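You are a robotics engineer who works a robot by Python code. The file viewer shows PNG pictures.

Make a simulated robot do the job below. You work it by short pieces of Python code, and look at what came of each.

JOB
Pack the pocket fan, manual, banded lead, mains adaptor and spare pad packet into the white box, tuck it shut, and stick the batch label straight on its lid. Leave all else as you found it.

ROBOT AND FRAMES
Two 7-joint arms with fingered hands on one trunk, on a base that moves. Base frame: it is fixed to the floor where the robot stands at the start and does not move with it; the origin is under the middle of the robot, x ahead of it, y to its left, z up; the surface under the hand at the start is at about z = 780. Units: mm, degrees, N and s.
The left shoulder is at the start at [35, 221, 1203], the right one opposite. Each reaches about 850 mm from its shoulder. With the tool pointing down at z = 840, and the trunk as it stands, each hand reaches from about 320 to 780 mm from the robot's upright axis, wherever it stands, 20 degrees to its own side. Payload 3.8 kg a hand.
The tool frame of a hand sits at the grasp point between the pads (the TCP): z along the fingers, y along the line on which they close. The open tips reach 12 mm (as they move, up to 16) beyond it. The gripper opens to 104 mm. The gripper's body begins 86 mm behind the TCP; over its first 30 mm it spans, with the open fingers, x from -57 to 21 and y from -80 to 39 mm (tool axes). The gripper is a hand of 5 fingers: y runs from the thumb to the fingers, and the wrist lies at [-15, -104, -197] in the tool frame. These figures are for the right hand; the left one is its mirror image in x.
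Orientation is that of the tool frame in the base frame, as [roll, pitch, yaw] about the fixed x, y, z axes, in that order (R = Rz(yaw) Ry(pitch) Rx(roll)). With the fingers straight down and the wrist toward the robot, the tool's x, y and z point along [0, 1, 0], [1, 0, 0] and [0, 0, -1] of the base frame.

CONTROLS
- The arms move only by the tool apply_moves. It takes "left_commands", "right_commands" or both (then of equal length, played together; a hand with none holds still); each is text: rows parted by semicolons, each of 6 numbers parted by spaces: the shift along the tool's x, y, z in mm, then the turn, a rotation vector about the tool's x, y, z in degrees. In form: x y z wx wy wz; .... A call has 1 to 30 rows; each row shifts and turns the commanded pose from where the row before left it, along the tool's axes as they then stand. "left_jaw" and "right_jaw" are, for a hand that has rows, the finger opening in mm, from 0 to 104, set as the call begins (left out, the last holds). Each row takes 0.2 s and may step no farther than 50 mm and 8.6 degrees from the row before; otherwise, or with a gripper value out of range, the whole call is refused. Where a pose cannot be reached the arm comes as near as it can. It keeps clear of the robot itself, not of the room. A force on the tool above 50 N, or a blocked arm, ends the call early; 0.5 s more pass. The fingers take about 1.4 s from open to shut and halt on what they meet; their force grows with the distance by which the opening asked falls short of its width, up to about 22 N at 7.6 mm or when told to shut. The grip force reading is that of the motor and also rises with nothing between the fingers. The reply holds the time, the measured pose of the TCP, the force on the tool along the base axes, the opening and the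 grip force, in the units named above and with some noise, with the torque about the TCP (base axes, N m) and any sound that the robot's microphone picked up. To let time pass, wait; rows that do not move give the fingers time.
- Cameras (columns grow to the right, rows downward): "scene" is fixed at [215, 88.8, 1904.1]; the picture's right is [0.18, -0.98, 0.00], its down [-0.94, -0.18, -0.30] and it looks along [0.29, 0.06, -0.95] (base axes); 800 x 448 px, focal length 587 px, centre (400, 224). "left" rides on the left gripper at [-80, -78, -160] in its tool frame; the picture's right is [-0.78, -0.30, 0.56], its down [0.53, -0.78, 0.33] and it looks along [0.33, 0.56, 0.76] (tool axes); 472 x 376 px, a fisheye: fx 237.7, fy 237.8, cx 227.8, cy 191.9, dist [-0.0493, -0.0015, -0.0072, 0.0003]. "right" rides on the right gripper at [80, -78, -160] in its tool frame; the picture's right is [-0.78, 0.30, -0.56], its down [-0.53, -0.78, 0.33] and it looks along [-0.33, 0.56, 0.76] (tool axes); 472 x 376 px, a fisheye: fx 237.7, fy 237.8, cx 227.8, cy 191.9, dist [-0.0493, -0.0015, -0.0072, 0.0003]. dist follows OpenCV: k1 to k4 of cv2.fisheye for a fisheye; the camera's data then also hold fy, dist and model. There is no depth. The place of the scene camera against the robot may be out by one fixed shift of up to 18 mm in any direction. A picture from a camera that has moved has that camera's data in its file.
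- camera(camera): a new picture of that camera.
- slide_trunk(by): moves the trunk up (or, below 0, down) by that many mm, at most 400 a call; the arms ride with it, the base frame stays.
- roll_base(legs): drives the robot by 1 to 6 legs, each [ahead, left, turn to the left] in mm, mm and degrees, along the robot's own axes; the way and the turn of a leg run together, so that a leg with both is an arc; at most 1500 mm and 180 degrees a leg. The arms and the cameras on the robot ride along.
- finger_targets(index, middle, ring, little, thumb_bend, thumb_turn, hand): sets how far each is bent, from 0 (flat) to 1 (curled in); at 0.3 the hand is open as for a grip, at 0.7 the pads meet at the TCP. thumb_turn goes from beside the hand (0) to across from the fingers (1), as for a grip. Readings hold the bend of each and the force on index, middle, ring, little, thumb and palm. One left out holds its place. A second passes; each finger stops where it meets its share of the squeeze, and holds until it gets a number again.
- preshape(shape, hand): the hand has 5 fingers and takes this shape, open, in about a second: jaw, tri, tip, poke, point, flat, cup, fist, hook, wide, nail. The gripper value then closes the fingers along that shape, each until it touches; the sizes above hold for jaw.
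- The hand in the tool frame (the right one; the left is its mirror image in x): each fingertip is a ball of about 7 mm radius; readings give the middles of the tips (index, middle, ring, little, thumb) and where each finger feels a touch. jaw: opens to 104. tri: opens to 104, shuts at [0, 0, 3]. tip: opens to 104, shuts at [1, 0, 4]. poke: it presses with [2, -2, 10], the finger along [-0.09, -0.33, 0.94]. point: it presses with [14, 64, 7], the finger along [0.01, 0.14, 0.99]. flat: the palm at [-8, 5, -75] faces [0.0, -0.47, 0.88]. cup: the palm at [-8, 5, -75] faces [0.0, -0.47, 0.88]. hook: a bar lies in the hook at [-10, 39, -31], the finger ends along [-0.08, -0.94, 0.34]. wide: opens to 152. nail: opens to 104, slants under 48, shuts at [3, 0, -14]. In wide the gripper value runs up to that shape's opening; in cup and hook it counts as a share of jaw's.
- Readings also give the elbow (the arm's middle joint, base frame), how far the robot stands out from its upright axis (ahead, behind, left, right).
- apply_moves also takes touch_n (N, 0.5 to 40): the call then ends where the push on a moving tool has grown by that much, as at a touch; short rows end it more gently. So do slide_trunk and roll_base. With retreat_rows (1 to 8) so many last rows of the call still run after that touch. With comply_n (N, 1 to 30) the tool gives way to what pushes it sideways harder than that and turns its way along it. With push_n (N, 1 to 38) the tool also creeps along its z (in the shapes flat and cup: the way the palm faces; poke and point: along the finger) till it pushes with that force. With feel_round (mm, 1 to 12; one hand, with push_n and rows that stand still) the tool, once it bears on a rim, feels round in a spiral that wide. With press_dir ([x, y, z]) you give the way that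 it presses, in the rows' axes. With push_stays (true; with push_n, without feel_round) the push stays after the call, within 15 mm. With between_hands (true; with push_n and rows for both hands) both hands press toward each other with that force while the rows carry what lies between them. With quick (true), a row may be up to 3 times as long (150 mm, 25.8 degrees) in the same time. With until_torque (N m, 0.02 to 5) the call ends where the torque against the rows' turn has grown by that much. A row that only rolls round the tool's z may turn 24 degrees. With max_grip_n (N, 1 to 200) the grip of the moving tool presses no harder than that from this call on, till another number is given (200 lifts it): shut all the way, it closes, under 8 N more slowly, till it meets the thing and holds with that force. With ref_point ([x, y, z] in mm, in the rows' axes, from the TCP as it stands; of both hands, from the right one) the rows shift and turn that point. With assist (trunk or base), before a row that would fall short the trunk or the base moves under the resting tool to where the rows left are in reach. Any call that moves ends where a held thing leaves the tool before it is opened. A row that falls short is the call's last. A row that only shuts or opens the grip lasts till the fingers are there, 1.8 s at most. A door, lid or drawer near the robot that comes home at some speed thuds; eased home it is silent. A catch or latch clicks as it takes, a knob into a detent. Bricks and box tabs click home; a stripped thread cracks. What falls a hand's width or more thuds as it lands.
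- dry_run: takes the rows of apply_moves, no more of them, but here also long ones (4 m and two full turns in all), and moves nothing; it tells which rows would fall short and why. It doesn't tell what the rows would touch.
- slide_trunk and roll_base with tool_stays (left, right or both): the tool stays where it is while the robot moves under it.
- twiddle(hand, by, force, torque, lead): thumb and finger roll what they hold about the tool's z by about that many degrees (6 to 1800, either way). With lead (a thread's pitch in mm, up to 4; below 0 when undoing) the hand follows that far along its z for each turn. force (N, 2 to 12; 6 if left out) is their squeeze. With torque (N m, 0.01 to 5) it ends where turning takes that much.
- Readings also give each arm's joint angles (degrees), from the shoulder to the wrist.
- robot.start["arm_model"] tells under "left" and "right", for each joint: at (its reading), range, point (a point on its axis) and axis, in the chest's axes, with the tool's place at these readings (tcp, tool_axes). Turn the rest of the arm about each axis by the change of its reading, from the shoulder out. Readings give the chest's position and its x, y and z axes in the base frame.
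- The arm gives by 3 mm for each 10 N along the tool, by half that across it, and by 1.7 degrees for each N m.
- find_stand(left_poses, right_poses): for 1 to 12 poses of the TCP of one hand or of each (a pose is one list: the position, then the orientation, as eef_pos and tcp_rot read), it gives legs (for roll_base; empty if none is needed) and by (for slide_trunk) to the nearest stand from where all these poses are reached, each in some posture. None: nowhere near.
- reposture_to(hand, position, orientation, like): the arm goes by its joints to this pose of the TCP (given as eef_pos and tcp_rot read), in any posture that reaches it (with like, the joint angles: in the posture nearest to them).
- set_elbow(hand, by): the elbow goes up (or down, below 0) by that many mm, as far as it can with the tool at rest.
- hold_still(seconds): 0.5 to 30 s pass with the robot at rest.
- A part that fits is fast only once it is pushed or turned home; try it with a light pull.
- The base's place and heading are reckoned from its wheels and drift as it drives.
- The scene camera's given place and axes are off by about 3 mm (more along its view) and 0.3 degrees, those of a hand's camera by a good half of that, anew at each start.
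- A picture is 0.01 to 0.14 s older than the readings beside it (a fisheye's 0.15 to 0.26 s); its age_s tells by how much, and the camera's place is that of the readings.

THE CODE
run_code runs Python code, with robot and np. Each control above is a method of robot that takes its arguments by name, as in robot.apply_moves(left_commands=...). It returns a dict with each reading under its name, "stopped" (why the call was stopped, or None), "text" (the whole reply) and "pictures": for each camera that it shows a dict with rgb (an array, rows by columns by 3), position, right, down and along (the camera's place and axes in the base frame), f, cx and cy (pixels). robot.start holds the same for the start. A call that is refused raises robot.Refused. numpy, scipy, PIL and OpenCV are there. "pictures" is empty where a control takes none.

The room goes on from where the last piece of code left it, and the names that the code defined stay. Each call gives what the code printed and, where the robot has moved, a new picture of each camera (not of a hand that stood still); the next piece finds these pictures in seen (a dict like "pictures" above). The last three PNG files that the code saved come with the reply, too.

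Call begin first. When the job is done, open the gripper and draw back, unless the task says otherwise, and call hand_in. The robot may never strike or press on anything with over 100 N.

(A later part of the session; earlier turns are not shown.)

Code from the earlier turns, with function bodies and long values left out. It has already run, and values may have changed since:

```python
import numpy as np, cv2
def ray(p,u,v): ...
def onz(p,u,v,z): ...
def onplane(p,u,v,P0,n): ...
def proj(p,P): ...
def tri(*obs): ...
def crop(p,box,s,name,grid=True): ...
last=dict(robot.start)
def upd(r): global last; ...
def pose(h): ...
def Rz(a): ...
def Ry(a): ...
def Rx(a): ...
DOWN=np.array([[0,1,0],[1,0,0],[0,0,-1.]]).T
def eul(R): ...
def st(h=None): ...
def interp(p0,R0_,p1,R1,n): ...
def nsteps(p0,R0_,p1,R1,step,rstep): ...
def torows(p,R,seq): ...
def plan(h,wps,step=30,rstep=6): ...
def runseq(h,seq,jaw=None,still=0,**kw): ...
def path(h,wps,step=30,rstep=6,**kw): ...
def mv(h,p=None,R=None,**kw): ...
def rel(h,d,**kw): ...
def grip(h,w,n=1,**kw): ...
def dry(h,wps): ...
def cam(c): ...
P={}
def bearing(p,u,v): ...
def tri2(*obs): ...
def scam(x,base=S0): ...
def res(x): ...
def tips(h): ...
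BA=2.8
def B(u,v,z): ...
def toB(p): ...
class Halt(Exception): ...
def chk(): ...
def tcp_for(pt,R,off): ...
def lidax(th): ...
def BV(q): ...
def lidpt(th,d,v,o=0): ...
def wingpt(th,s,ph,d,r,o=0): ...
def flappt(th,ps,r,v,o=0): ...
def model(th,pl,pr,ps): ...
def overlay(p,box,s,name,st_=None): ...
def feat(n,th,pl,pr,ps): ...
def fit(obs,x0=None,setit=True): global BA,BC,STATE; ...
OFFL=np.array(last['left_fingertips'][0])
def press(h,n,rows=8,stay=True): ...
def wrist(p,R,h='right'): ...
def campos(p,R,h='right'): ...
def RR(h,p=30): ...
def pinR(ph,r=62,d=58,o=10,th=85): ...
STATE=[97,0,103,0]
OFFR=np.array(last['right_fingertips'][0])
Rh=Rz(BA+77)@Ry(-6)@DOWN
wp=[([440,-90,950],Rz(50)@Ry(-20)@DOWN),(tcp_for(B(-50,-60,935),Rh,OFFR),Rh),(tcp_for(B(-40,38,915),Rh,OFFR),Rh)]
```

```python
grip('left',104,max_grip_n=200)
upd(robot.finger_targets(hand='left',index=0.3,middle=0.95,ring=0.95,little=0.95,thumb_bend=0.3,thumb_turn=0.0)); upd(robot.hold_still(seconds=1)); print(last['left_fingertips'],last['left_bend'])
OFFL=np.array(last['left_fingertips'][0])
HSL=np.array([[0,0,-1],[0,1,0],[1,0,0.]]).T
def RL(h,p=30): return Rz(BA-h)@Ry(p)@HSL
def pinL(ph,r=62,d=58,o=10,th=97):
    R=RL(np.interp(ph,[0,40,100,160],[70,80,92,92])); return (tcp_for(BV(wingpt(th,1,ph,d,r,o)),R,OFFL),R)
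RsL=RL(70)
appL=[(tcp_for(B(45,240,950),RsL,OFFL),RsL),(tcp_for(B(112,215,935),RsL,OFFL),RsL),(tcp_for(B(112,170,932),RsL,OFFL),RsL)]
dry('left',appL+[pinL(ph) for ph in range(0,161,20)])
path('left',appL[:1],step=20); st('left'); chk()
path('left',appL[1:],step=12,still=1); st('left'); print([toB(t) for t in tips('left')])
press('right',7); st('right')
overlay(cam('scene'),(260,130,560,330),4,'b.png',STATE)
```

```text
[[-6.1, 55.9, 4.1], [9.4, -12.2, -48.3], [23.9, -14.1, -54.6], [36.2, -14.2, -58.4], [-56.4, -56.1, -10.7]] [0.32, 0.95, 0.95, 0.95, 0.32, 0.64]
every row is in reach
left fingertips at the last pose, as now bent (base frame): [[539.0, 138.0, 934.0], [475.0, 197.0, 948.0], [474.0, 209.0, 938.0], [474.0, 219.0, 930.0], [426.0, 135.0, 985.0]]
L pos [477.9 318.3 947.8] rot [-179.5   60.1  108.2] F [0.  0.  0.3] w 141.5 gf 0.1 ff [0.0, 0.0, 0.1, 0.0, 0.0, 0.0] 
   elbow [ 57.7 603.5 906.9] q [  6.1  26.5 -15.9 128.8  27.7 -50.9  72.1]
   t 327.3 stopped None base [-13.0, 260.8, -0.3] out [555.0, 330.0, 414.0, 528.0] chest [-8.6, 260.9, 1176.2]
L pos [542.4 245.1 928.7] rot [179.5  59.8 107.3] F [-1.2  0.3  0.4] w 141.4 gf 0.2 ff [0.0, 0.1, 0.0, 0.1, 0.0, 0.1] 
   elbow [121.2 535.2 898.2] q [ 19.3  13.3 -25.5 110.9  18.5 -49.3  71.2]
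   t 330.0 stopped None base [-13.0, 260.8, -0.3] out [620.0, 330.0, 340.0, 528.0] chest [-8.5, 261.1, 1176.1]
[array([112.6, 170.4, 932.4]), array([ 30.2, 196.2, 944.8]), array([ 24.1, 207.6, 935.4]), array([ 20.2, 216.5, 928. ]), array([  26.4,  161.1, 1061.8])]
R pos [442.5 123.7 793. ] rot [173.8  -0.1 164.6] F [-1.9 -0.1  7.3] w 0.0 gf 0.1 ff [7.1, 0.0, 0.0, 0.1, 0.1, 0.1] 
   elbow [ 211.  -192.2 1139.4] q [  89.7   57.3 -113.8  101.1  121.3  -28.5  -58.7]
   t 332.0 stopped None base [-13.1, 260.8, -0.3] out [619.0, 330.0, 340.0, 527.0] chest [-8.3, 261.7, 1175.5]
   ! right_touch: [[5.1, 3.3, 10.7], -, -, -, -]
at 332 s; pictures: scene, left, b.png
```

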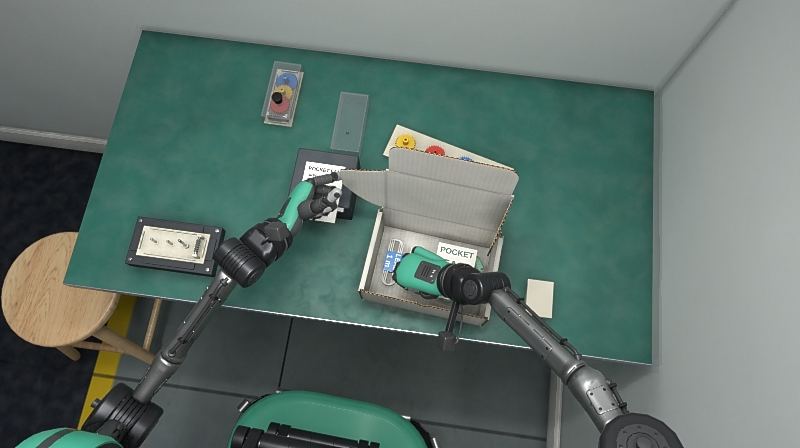

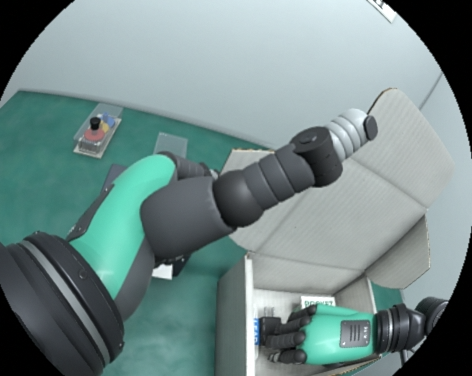

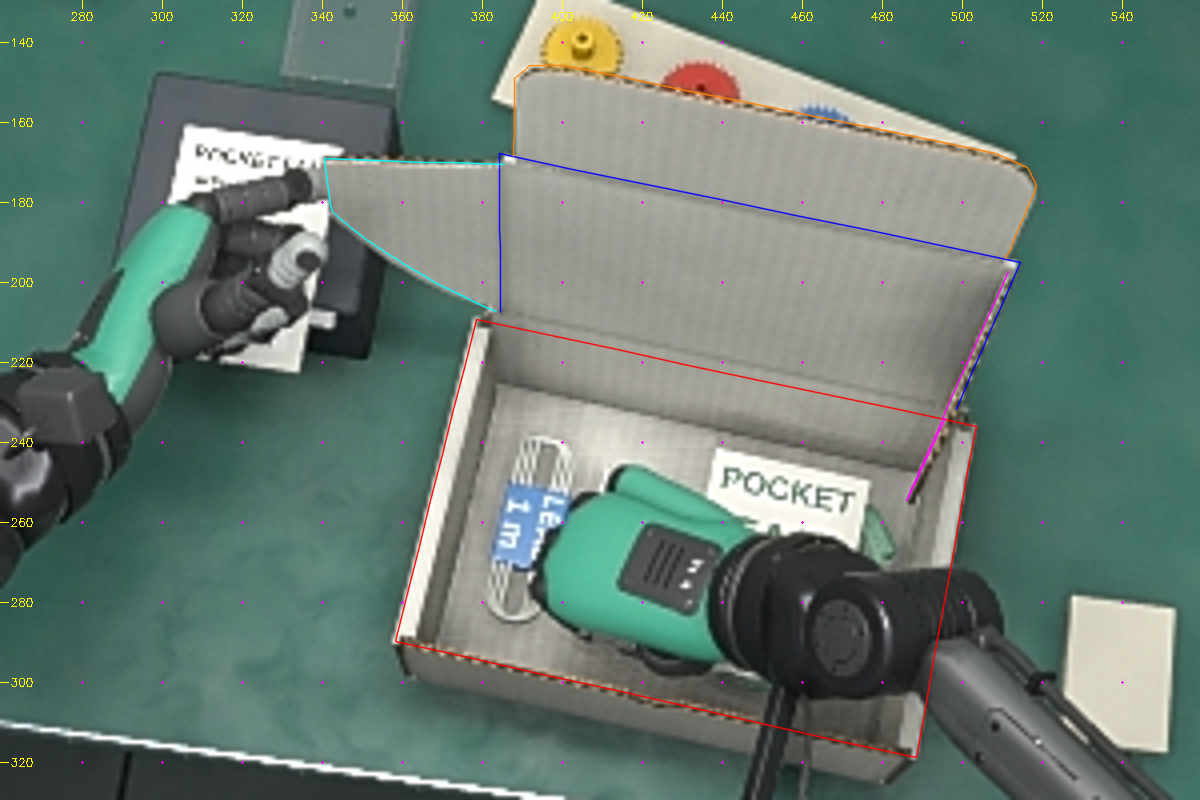

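```python
UH=77
path('left',[pinL(ph,r=61,d=60,th=np.interp(ph,[0,30,60],[94,86,84])) for ph in range(0,71,5)],step=6,still=3); st(); print(toB(tips('left')[0]))
overlay(cam('scene'),(300,130,560,330),5,'b.png',(84,70,103,0))
```

```text
L pos [445.2 231.6 925.8] rot [-179.7   60.    91.9] F [1.  1.  0.3] w 141.4 gf 1.1 ff [1.6, 0.0, 0.0, 0.1, 0.0, 0.1] 
   elbow [ 90.8 599.4 909.9] q [ 13.4  26.1 -28.5 122.3  37.3 -47.   62.2]
R pos [442.3 123.2 793.4] rot [174.   -0.2 164.7] F [-2.6 -0.8  6.2] w 0.0 gf 0.0 ff [7.1, 0.0, 0.2, 0.1, 0.0, 0.1] 
   elbow [ 207.2 -191.7 1138. ] q [  89.7   57.4 -113.8  101.2  121.1  -28.6  -58.5]
   t 337.9 stopped None base [-13.0, 260.8, -0.3] out [525.0, 330.0, 407.0, 527.0] chest [-8.2, 261.6, 1175.6]
   ! left_touch: [[-9.5, 56.1, 7.4], -, -, -, -]
   ! right_touch: [[4.6, 3.6, 11.1], -, -, -, -]
[ 20.6 137.9 930.3]
at 338 s; pictures: scene, left, b.png
```

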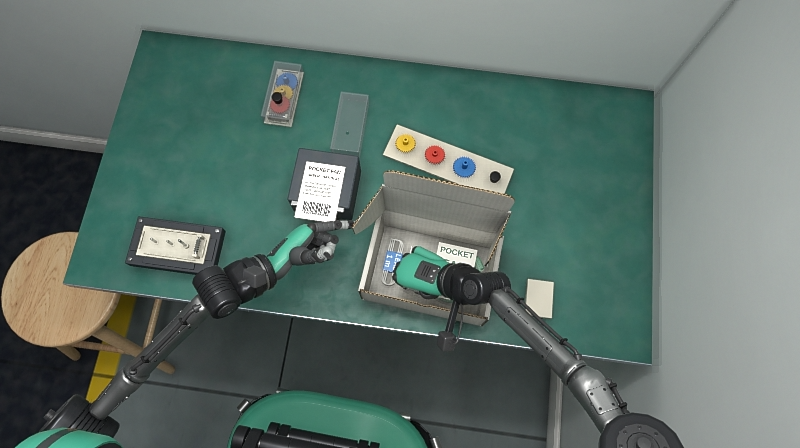

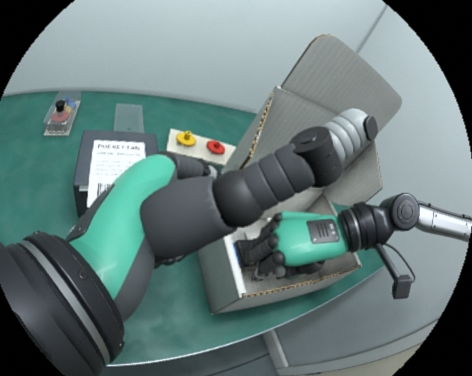

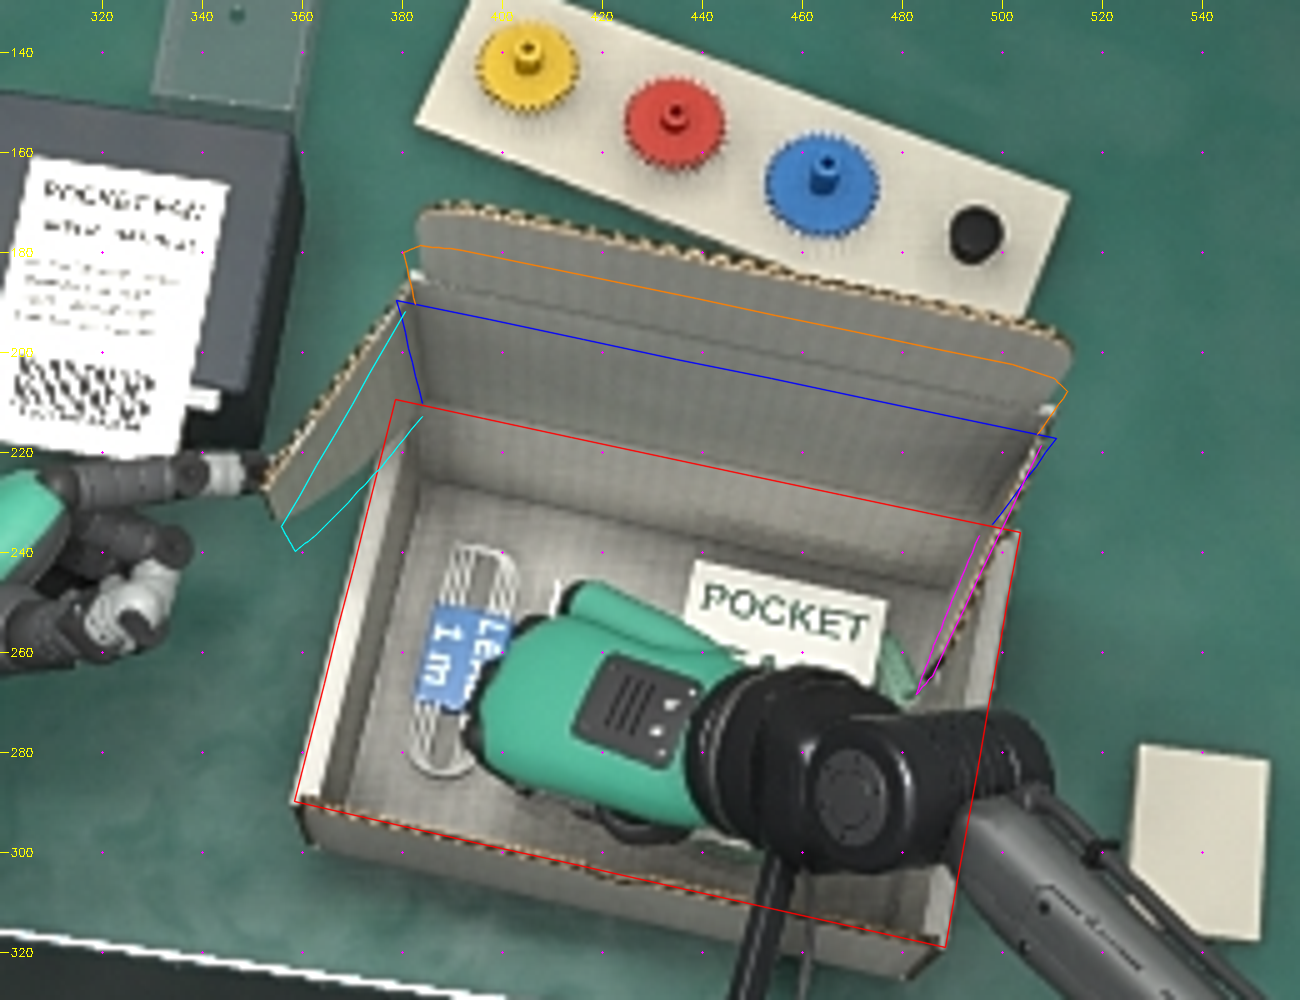

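```python
w=[]
for ph in list(range(75,131,5))+[132]:
    UH=np.interp(ph,[90,120],[77,82]); w.append(pinL(ph,r=np.interp(ph,[70,110],[60,55]),d=np.interp(ph,[70,110],[60,68]),o=9,th=np.interp(ph,[70,100,120,132],[87,90,96,99])))
path('left',w,step=7,still=5); st()
overlay(cam('scene'),(320,130,520,310),5,'a.png',(99,132,103,0))
path('left',[pinL(ph,r=58,d=68,th=98,o=9) for ph in range(122,59,-10)],step=10,still=4); st('left')
overlay(cam('scene'),(320,130,520,310),5,'b.png',(97,93,103,0))
```

```text
L pos [473.9 172.6 944.3] rot [180.   60.   85.9] F [-0.3  1.7 -1.2] w 140.4 gf 0.7 ff [1.7, 0.1, 0.0, 0.0, 0.0, 0.1] 
   elbow [145.5 559.4 914. ] q [ 25.8  18.3 -34.6 111.8  40.7 -49.8  58.8]
R pos [442.7 124.8 793.8] rot [173.7  -0.1 164.6] F [0.6 0.1 7.8] w 0.0 gf 0.0 ff [7.6, 0.0, 0.1, 0.0, 0.0, 0.0] 
   elbow [ 208.7 -191.1 1136.7] q [  89.4   57.3 -113.6  101.1  121.1  -28.4  -58.6]
   t 342.2 stopped None base [-13.0, 260.8, -0.3] out [547.0, 330.0, 366.0, 527.0] chest [-8.0, 262.0, 1175.6]
   ! left_touch: [[-10.6, 61.0, 8.5], -, -, -, -]
   ! right_touch: [[4.7, 4.7, 10.4], -, -, -, -]
L pos [471.5 232.7 942.6] rot [179.7  60.   92.6] F [-0.8  0.7  0.3] w 140.3 gf 0.0 ff [0.1, 0.1, 0.0, 0.1, 0.0, 0.1] 
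   elbow [112.9 588.6 908.8] q [ 18.2  24.1 -28.  119.4  37.8 -49.3  62.7]
   t 345.5 stopped None base [-13.0, 260.8, -0.3] out [548.0, 330.0, 398.0, 527.0] chest [-7.9, 261.6, 1175.6]
   ! right_touch: [[5.2, 5.6, 10.9], -, -, -, -]
at 345 s; pictures: scene, left, a.png, b.png
```

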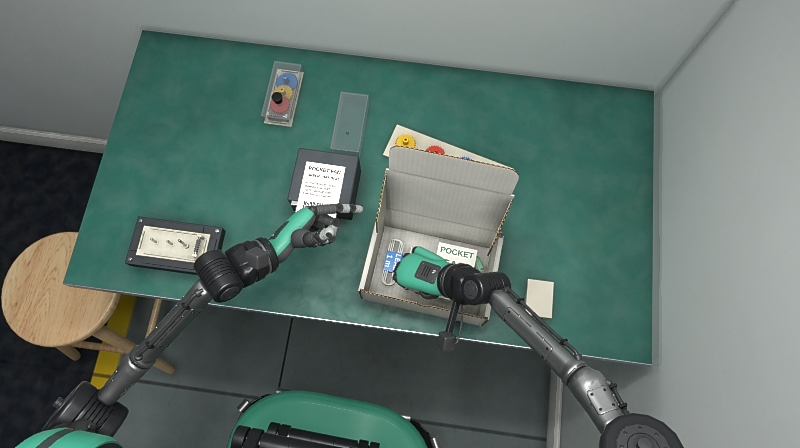

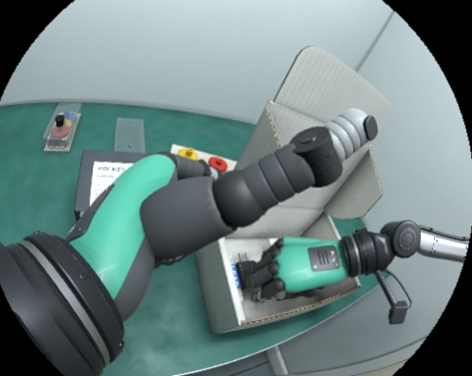

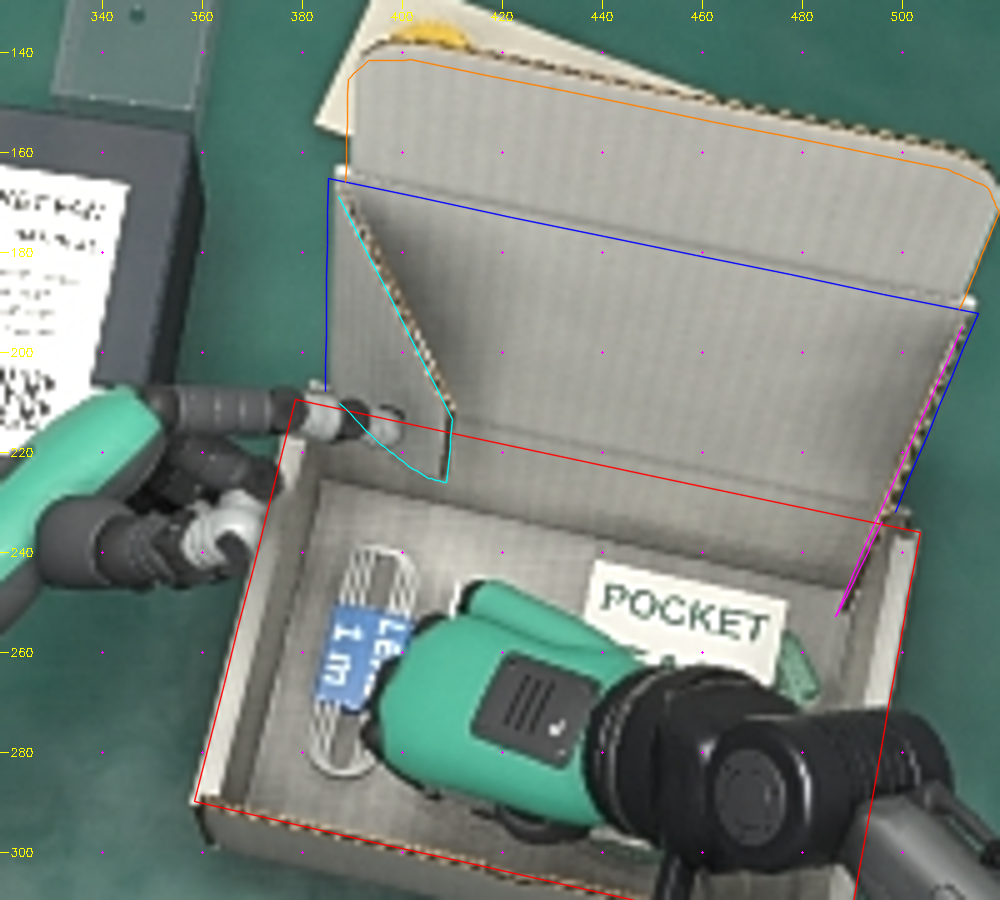

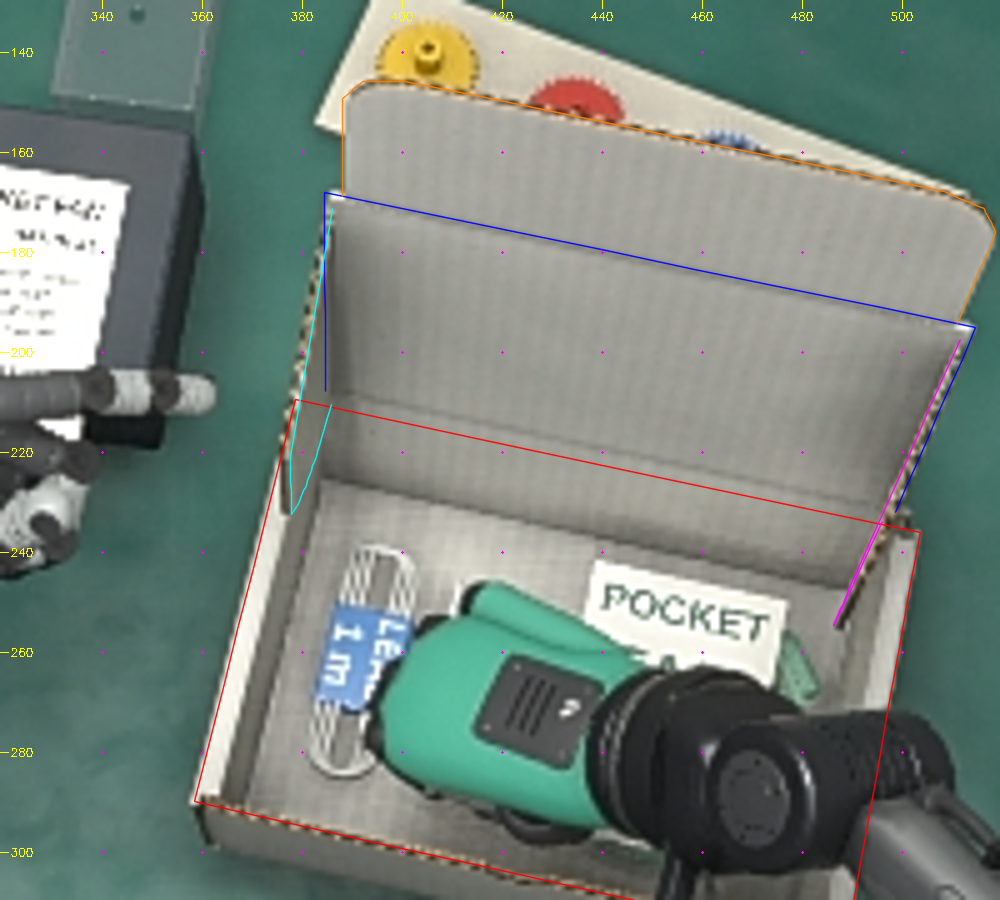

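```python
STATE=[97,92,102,0];UH=82
rel('right',[0,0,20],step=5); mv('right',tcp_for(B(-48,35,915),Rh,OFFR),Rh,step=12); chk()
path('right',[(tcp_for(B(-60,-100,940),Rh,OFFR),Rh),([420,-170,1000],Rz(45)@DOWN)],step=25); st('right')
RL2=RL(62,25)
def LT(q,R): return (tcp_for(B(*q),R,OFFL),R)
wp=[LT((-25,150,955),RL(80,25)),LT((-25,40,955),RL2),LT((28,-60,955),RL2)]
dry('left',wp+[LT((28,-110,955),RL2)])
for w in wp: print(toB(wrist(*w,'left')),toB(campos(*w,'left')))
path('left',wp,step=20,still=1); st('left')
overlay(cam('scene'),(320,130,560,330),5,'a.png',STATE)
```

```text
R pos [ 419.4 -170.5 1000.5] rot [179.8   0.1 135.2] F [-0.8  0.6  0.1] w 0.0 gf 0.1 ff [0.0, 0.0, 0.0, 0.0, 0.1, 0.1] 
   elbow [  28.7 -255.2 1167.8] q [104.3  96.5 -92.2 101.4 115.2 -67.3 -44.3]
   t 352.1 stopped None base [-13.0, 260.8, -0.3] out [548.0, 330.0, 397.0, 567.0] chest [-7.5, 260.0, 1174.2]
every row is in reach
left fingertips at the last pose, as now bent (base frame): [[503.0, -21.0, 957.0], [418.0, -2.0, 965.0], [411.0, 7.0, 953.0], [407.0, 15.0, 945.0], [413.0, -28.0, 1084.0]]
[-215.7  310.5 1020.9] [-177.3  242.5 1091.3]
[-255.9  133.7 1020.9] [-198.4   80.9 1091.3]
[-202.9   33.7 1020.9] [-145.4  -19.1 1091.3]
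L pos [451.6   9.9 952. ] rot [-179.4   65.1  116.3] F [0.  0.1 0.5] w 140.3 gf 0.1 ff [0.0, 0.1, 0.0, 0.1, 0.0, 0.0] 
   elbow [171.9 424.8 917.3] q [ 33.3  -5.8 -64.6  98.1 -27.8 -63.6 124. ]
   t 356.1 stopped None base [-13.0, 260.8, -0.3] out [527.0, 330.0, 333.0, 567.0] chest [-7.6, 260.0, 1174.1]
at 356 s; pictures: scene, right, left, a.png
```

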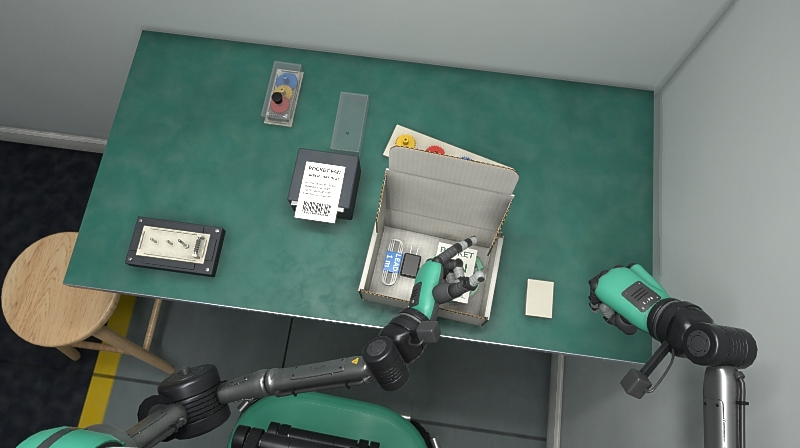

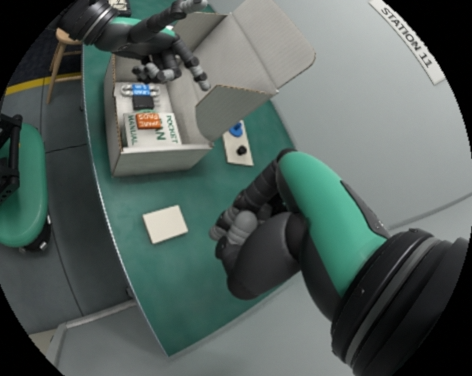

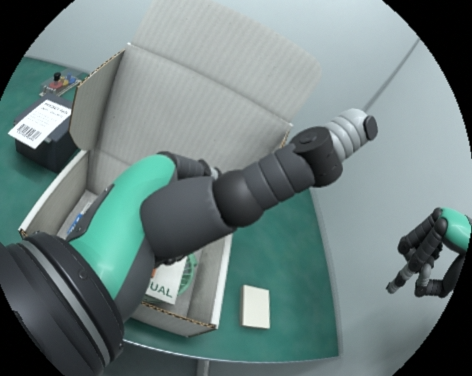

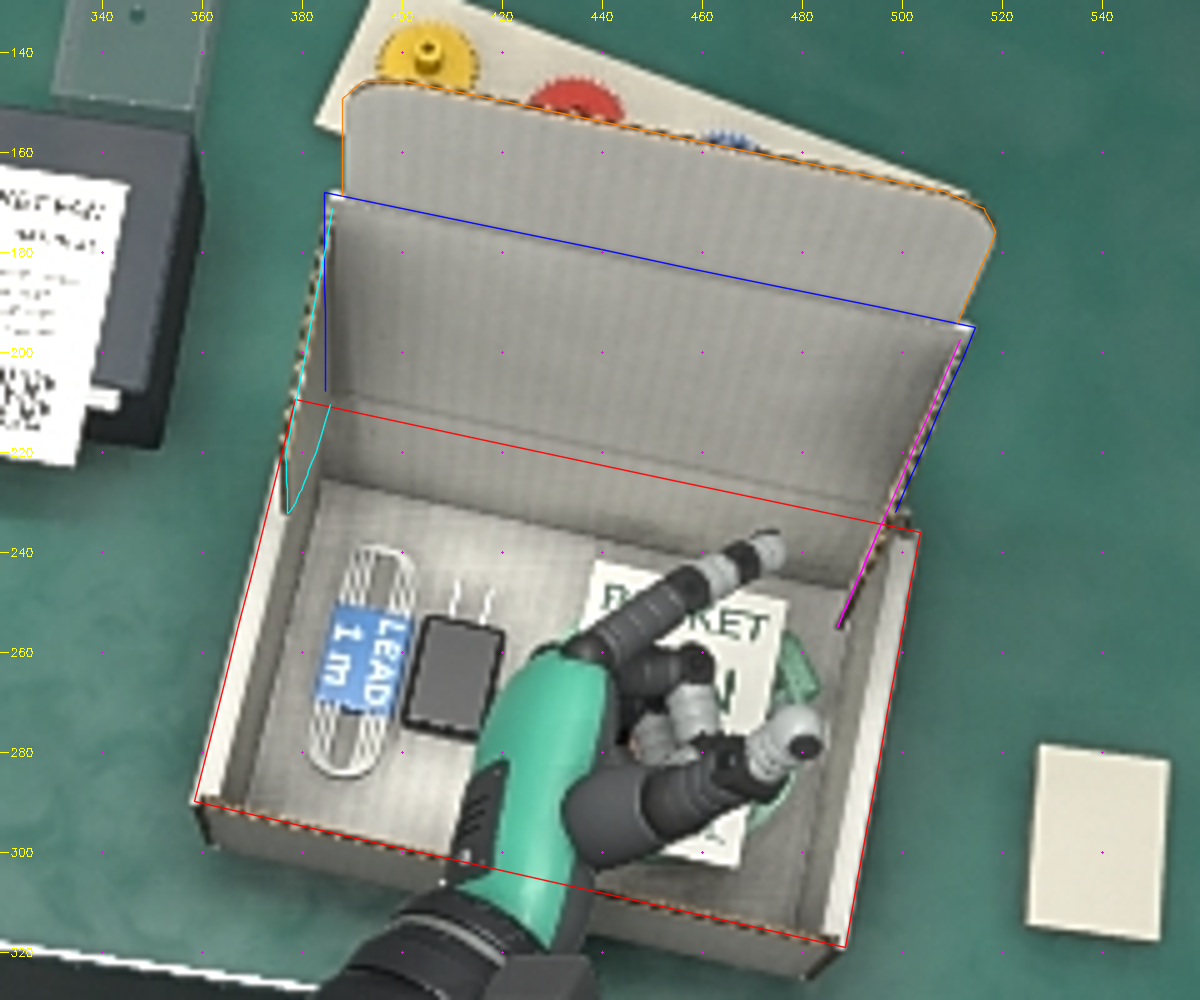

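```python
def inR(ph): return LT(wingpt(97,-1,ph,78,62,-9.5),RL2)
path('left',[inR(p) for p in (106,98,90,82)],step=5,still=3); st('left')
overlay(cam('scene'),(420,170,560,310),6,'a.png',(97,92,82,0))
path('left',[inR(p) for p in (100,120)],step=10,still=3)
overlay(cam('scene'),(420,170,560,310),6,'b.png',(97,92,95,0))
```

```text
L pos [450.2 -31.6 954.1] rot [-179.4   65.   116.3] F [-0.6  0.1  0.7] w 140.4 gf 0.1 ff [0.3, 0.1, 0.1, 0.0, 0.1, 0.1] 
   elbow [235.8 413.7 972.6] q [ 51.4  -8.  -78.5  89.1 -19.2 -69.4 141.4]
   t 358.9 stopped None base [-13.0, 260.8, -0.3] out [526.0, 330.0, 333.0, 567.0] chest [-7.7, 259.9, 1174.5]
   ! left_touch: [[-9.1, 52.8, 9.4], -, -, -, -]
at 361 s; pictures: scene, left, a.png, b.png
```

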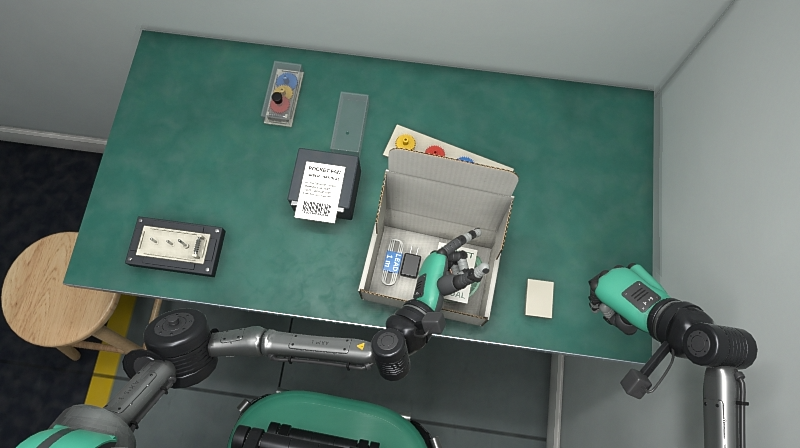

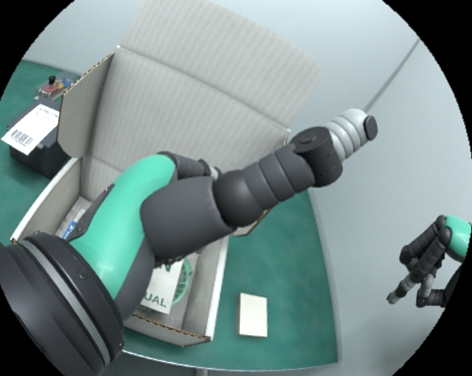

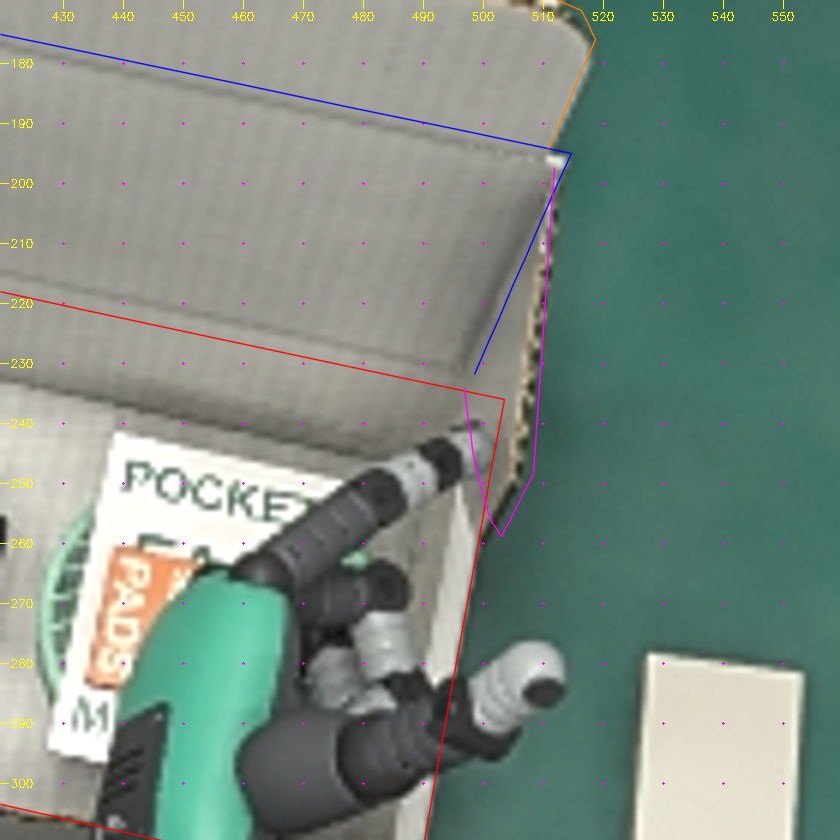

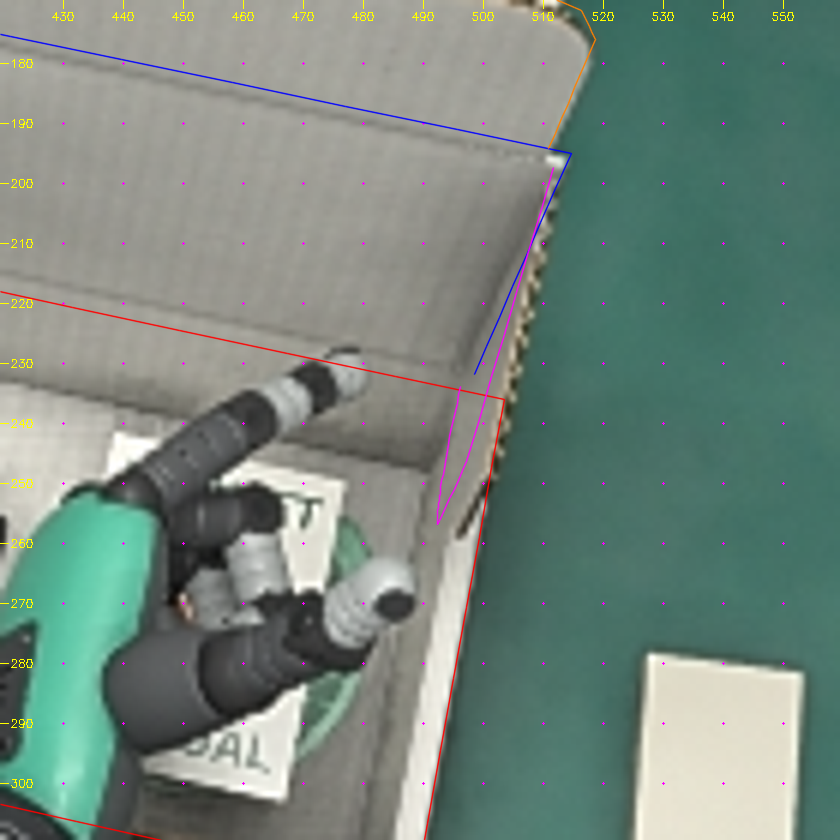

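```python
STATE=[96,92,90,0]
mv('left',*LT((-20,10,960),RL2),step=20); chk()
upd(robot.preshape(shape='point',hand='left')); upd(robot.hold_still(seconds=0.7)); OFFL=np.array(last['left_fingertips'][0]); print(last['left_fingertips'])
upd(robot.preshape(shape='tip',hand='right')); grip('right',104); OFFR=np.array(last['right_fingertips'][0]); print(last['right_fingertips'])
UH=76
RL3=RL(55,-8)
sup=lidpt(86,126,10,-9.5); print(sup)
wl=[LT((-10,10,985),RL3),LT(sup,RL3)]
dry('left',wl)
def RT(q,R): return (tcp_for(B(*q),R,OFFR),R)
Rf2=Rz(BA+50)@DOWN
wr=[RT((60,-175,1085),Rf2),RT((135,-160,1085),Rf2),RT((135,-50,1080),Rf2)]
sw=[RT(flappt(86,ps,58,-50,10),Rf2) for ps in range(0,111,22)]
dry('right',wr+sw)
for w in wr+sw: print(wrist(*w))
```

```text
[[-14.4, 61.9, 0.1], [8.9, -6.9, -57.8], [24.7, -9.3, -63.7], [37.2, -10.1, -67.3], [-17.7, 31.3, -27.5]]
[[-0.5, 55.4, 3.5], [-8.8, -4.3, -45.8], [-25.1, -6.6, -54.8], [-36.2, -7.7, -61.9], [0.0, -58.8, 2.0]]
[ 57.7  10.  998. ]
every row is in reach
left fingertips at the last pose, as now bent (base frame): [[536.0, 98.0, 997.0], [449.0, 106.0, 966.0], [444.0, 107.0, 950.0], [443.0, 109.0, 937.0], [495.0, 104.0, 997.0]]
every row is in reach
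right fingertips at the last pose, as now bent (base frame): [[485.0, 41.0, 1005.0], [452.0, -9.0, 1056.0], [462.0, -22.0, 1064.0], [470.0, -30.0, 1071.0], [409.0, -43.0, 1007.0]]
[ 434.8 -214.1 1285.5]
[ 510.4 -202.2 1285.5]
[ 514.8  -92.3 1280.5]
[ 451.5  -89.7 1279.7]
[ 429.1  -88.8 1277.7]
[ 409.2  -88.  1267.4]
[ 394.5  -87.4 1250.4]
[ 387.3  -87.1 1229.1]
[ 388.5  -87.2 1206.7]
at 367 s; pictures: scene, right, left
```

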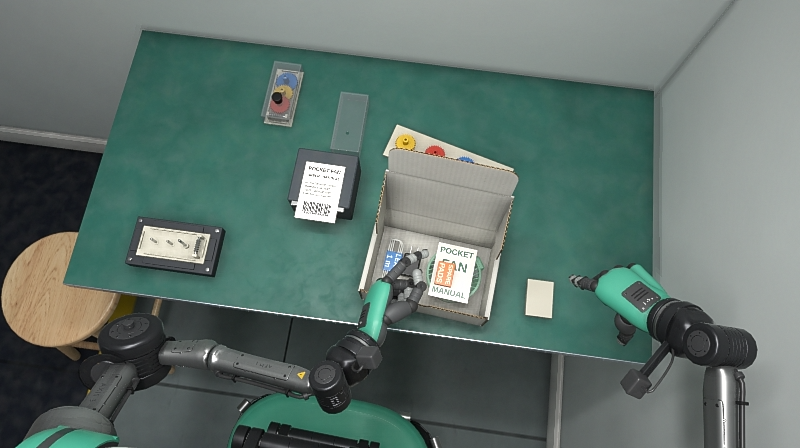

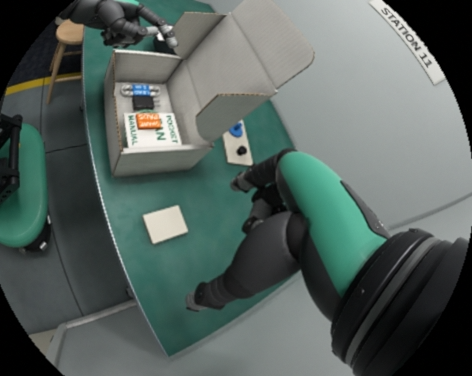

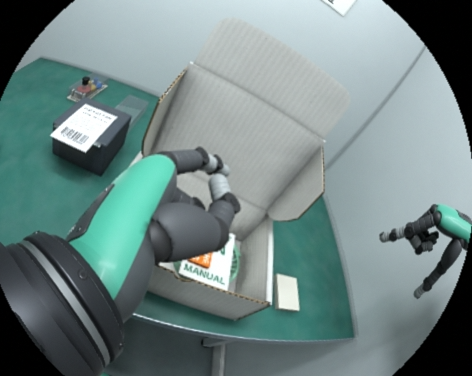

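```python
path('left',wl,step=15); st('left'); chk()
path('right',wr[:2],step=25); chk()
path('right',wr[2:],step=15,still=2); st('right')
print([toB(t) for t in tips('right')],toB(tips('left')[0]))
UH=82
overlay(cam('scene'),(320,110,600,330),4,'a.png',STATE); overlay(cam('left'),(100,0,400,300),3,'b.png',STATE)
UH=76
```

```text
L pos [485.3  63.4 982.7] rot [ -2.3  82.1 -59.7] F [-0.4  0.5  0.3] w 96.2 gf 0.0 ff [0.0, 0.0, 0.0, 0.0, 0.1, 0.1] 
   elbow [136.3 454.9 897.5] q [ 24.1  -0.5 -59.7  94.2 -69.5 -41.8 172.1]
   t 371.3 stopped None base [-13.0, 260.8, -0.3] out [559.0, 330.0, 333.0, 567.0] chest [-7.3, 259.8, 1173.8]
R pos [ 572.6   -5.1 1084.6] rot [-179.7    0.2  137.5] F [0.3 0.4 0.5] w 94.0 gf 0.0 ff [0.0, 0.0, 0.0, 0.0, 0.1, 0.0] 
   elbow [ 208.6 -190.9 1209. ] q [110.3  57.9 -90.   81.  110.3 -68.7 -25.2]
   t 376.2 stopped None base [-13.0, 260.8, -0.3] out [645.0, 330.0, 333.0, 515.0] chest [-6.5, 261.1, 1172.8]
[array([ 134. ,  -50. , 1080.8]), array([ 101.9, -100.7, 1130.5]), array([ 112.8, -112.9, 1139.5]), array([ 120.6, -120.9, 1146.7]), array([  59.9, -136.9, 1082.9])] [ 57.3   9.7 996.6]
at 378 s; pictures: scene, right, left, a.png, b.png
```

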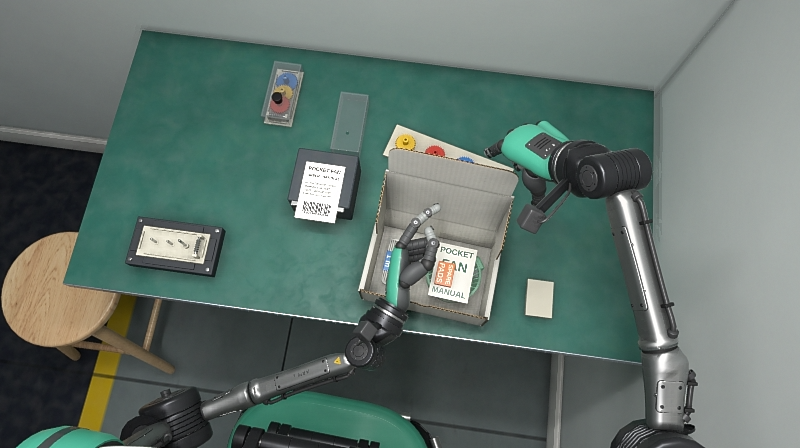

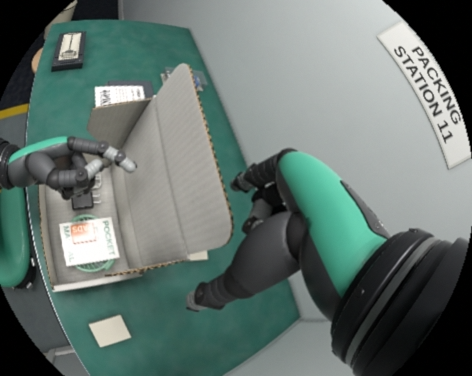

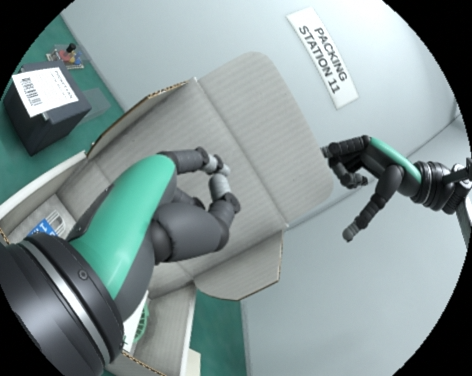

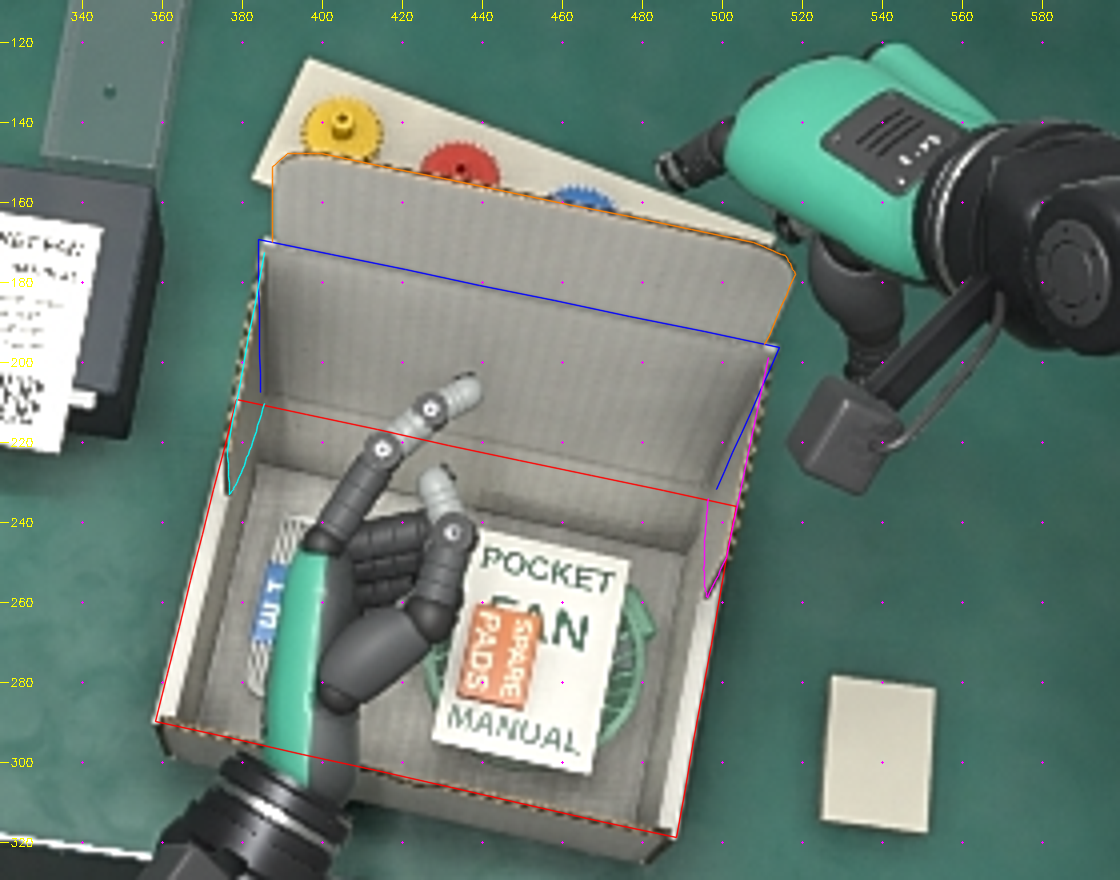

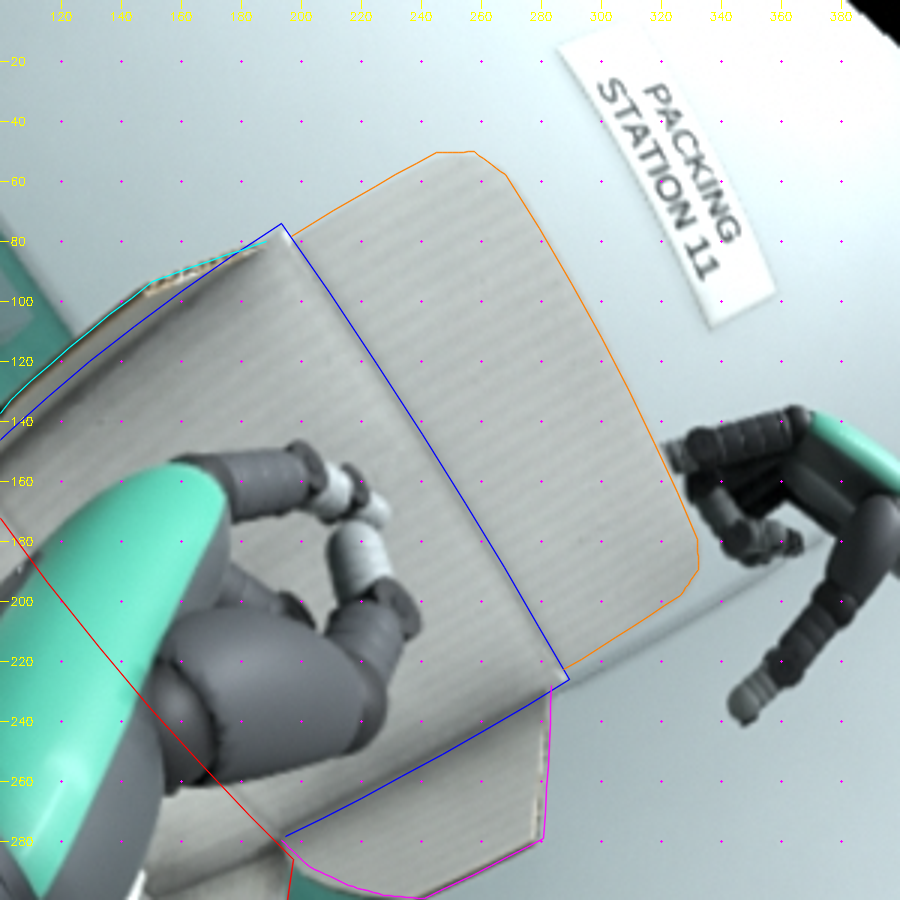

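```python
def pinF(ps,th=86,r=60,v=-15,o=10): return RT(flappt(th,ps,r,v,o),Rf2)
path('right',[RT((130,-15,1080),Rf2),RT((100,-15,1080),Rf2)]+[pinF(ps) for ps in range(0,51,5)],step=7,still=3); st()
overlay(cam('scene'),(320,130,600,330),4,'a.png',(86,92,90,50)); overlay(cam('right'),(20,40,320,340),3,'b.png',(86,92,90,50))
```

```text
L pos [481.4  62.2 982.7] rot [ -1.2  82.1 -58.7] F [-6.2 -2.1 -2. ] w 0.2 gf 0.0 ff [5.7, 0.0, 0.1, 0.1, 0.1, 0.0] 
   elbow [128.1 453.1 895.9] q [ 23.6  -0.7 -59.8  94.3 -69.9 -41.8 172.1]
R pos [ 462.6   33.3 1066.6] rot [179.4   0.2 137.7] F [4.7 1.5 1.2] w 90.6 gf 0.0 ff [4.2, 0.0, 0.0, 0.0, 0.1, 0.0] 
   elbow [ 134.5 -236.8 1191.7] q [107.9  74.6 -86.6 112.8 104.  -64.7  -9.3]
   t 385.9 stopped None base [-13.0, 260.8, -0.3] out [558.0, 330.0, 333.0, 562.0] chest [-8.3, 261.3, 1173.4]
   ! left_touch: [[-15.3, 70.4, 4.8], -, -, -, -]
   ! right_touch: [[3.2, 50.3, 8.2], -, -, -, -]
at 388 s; pictures: scene, right, left, a.png, b.png
```

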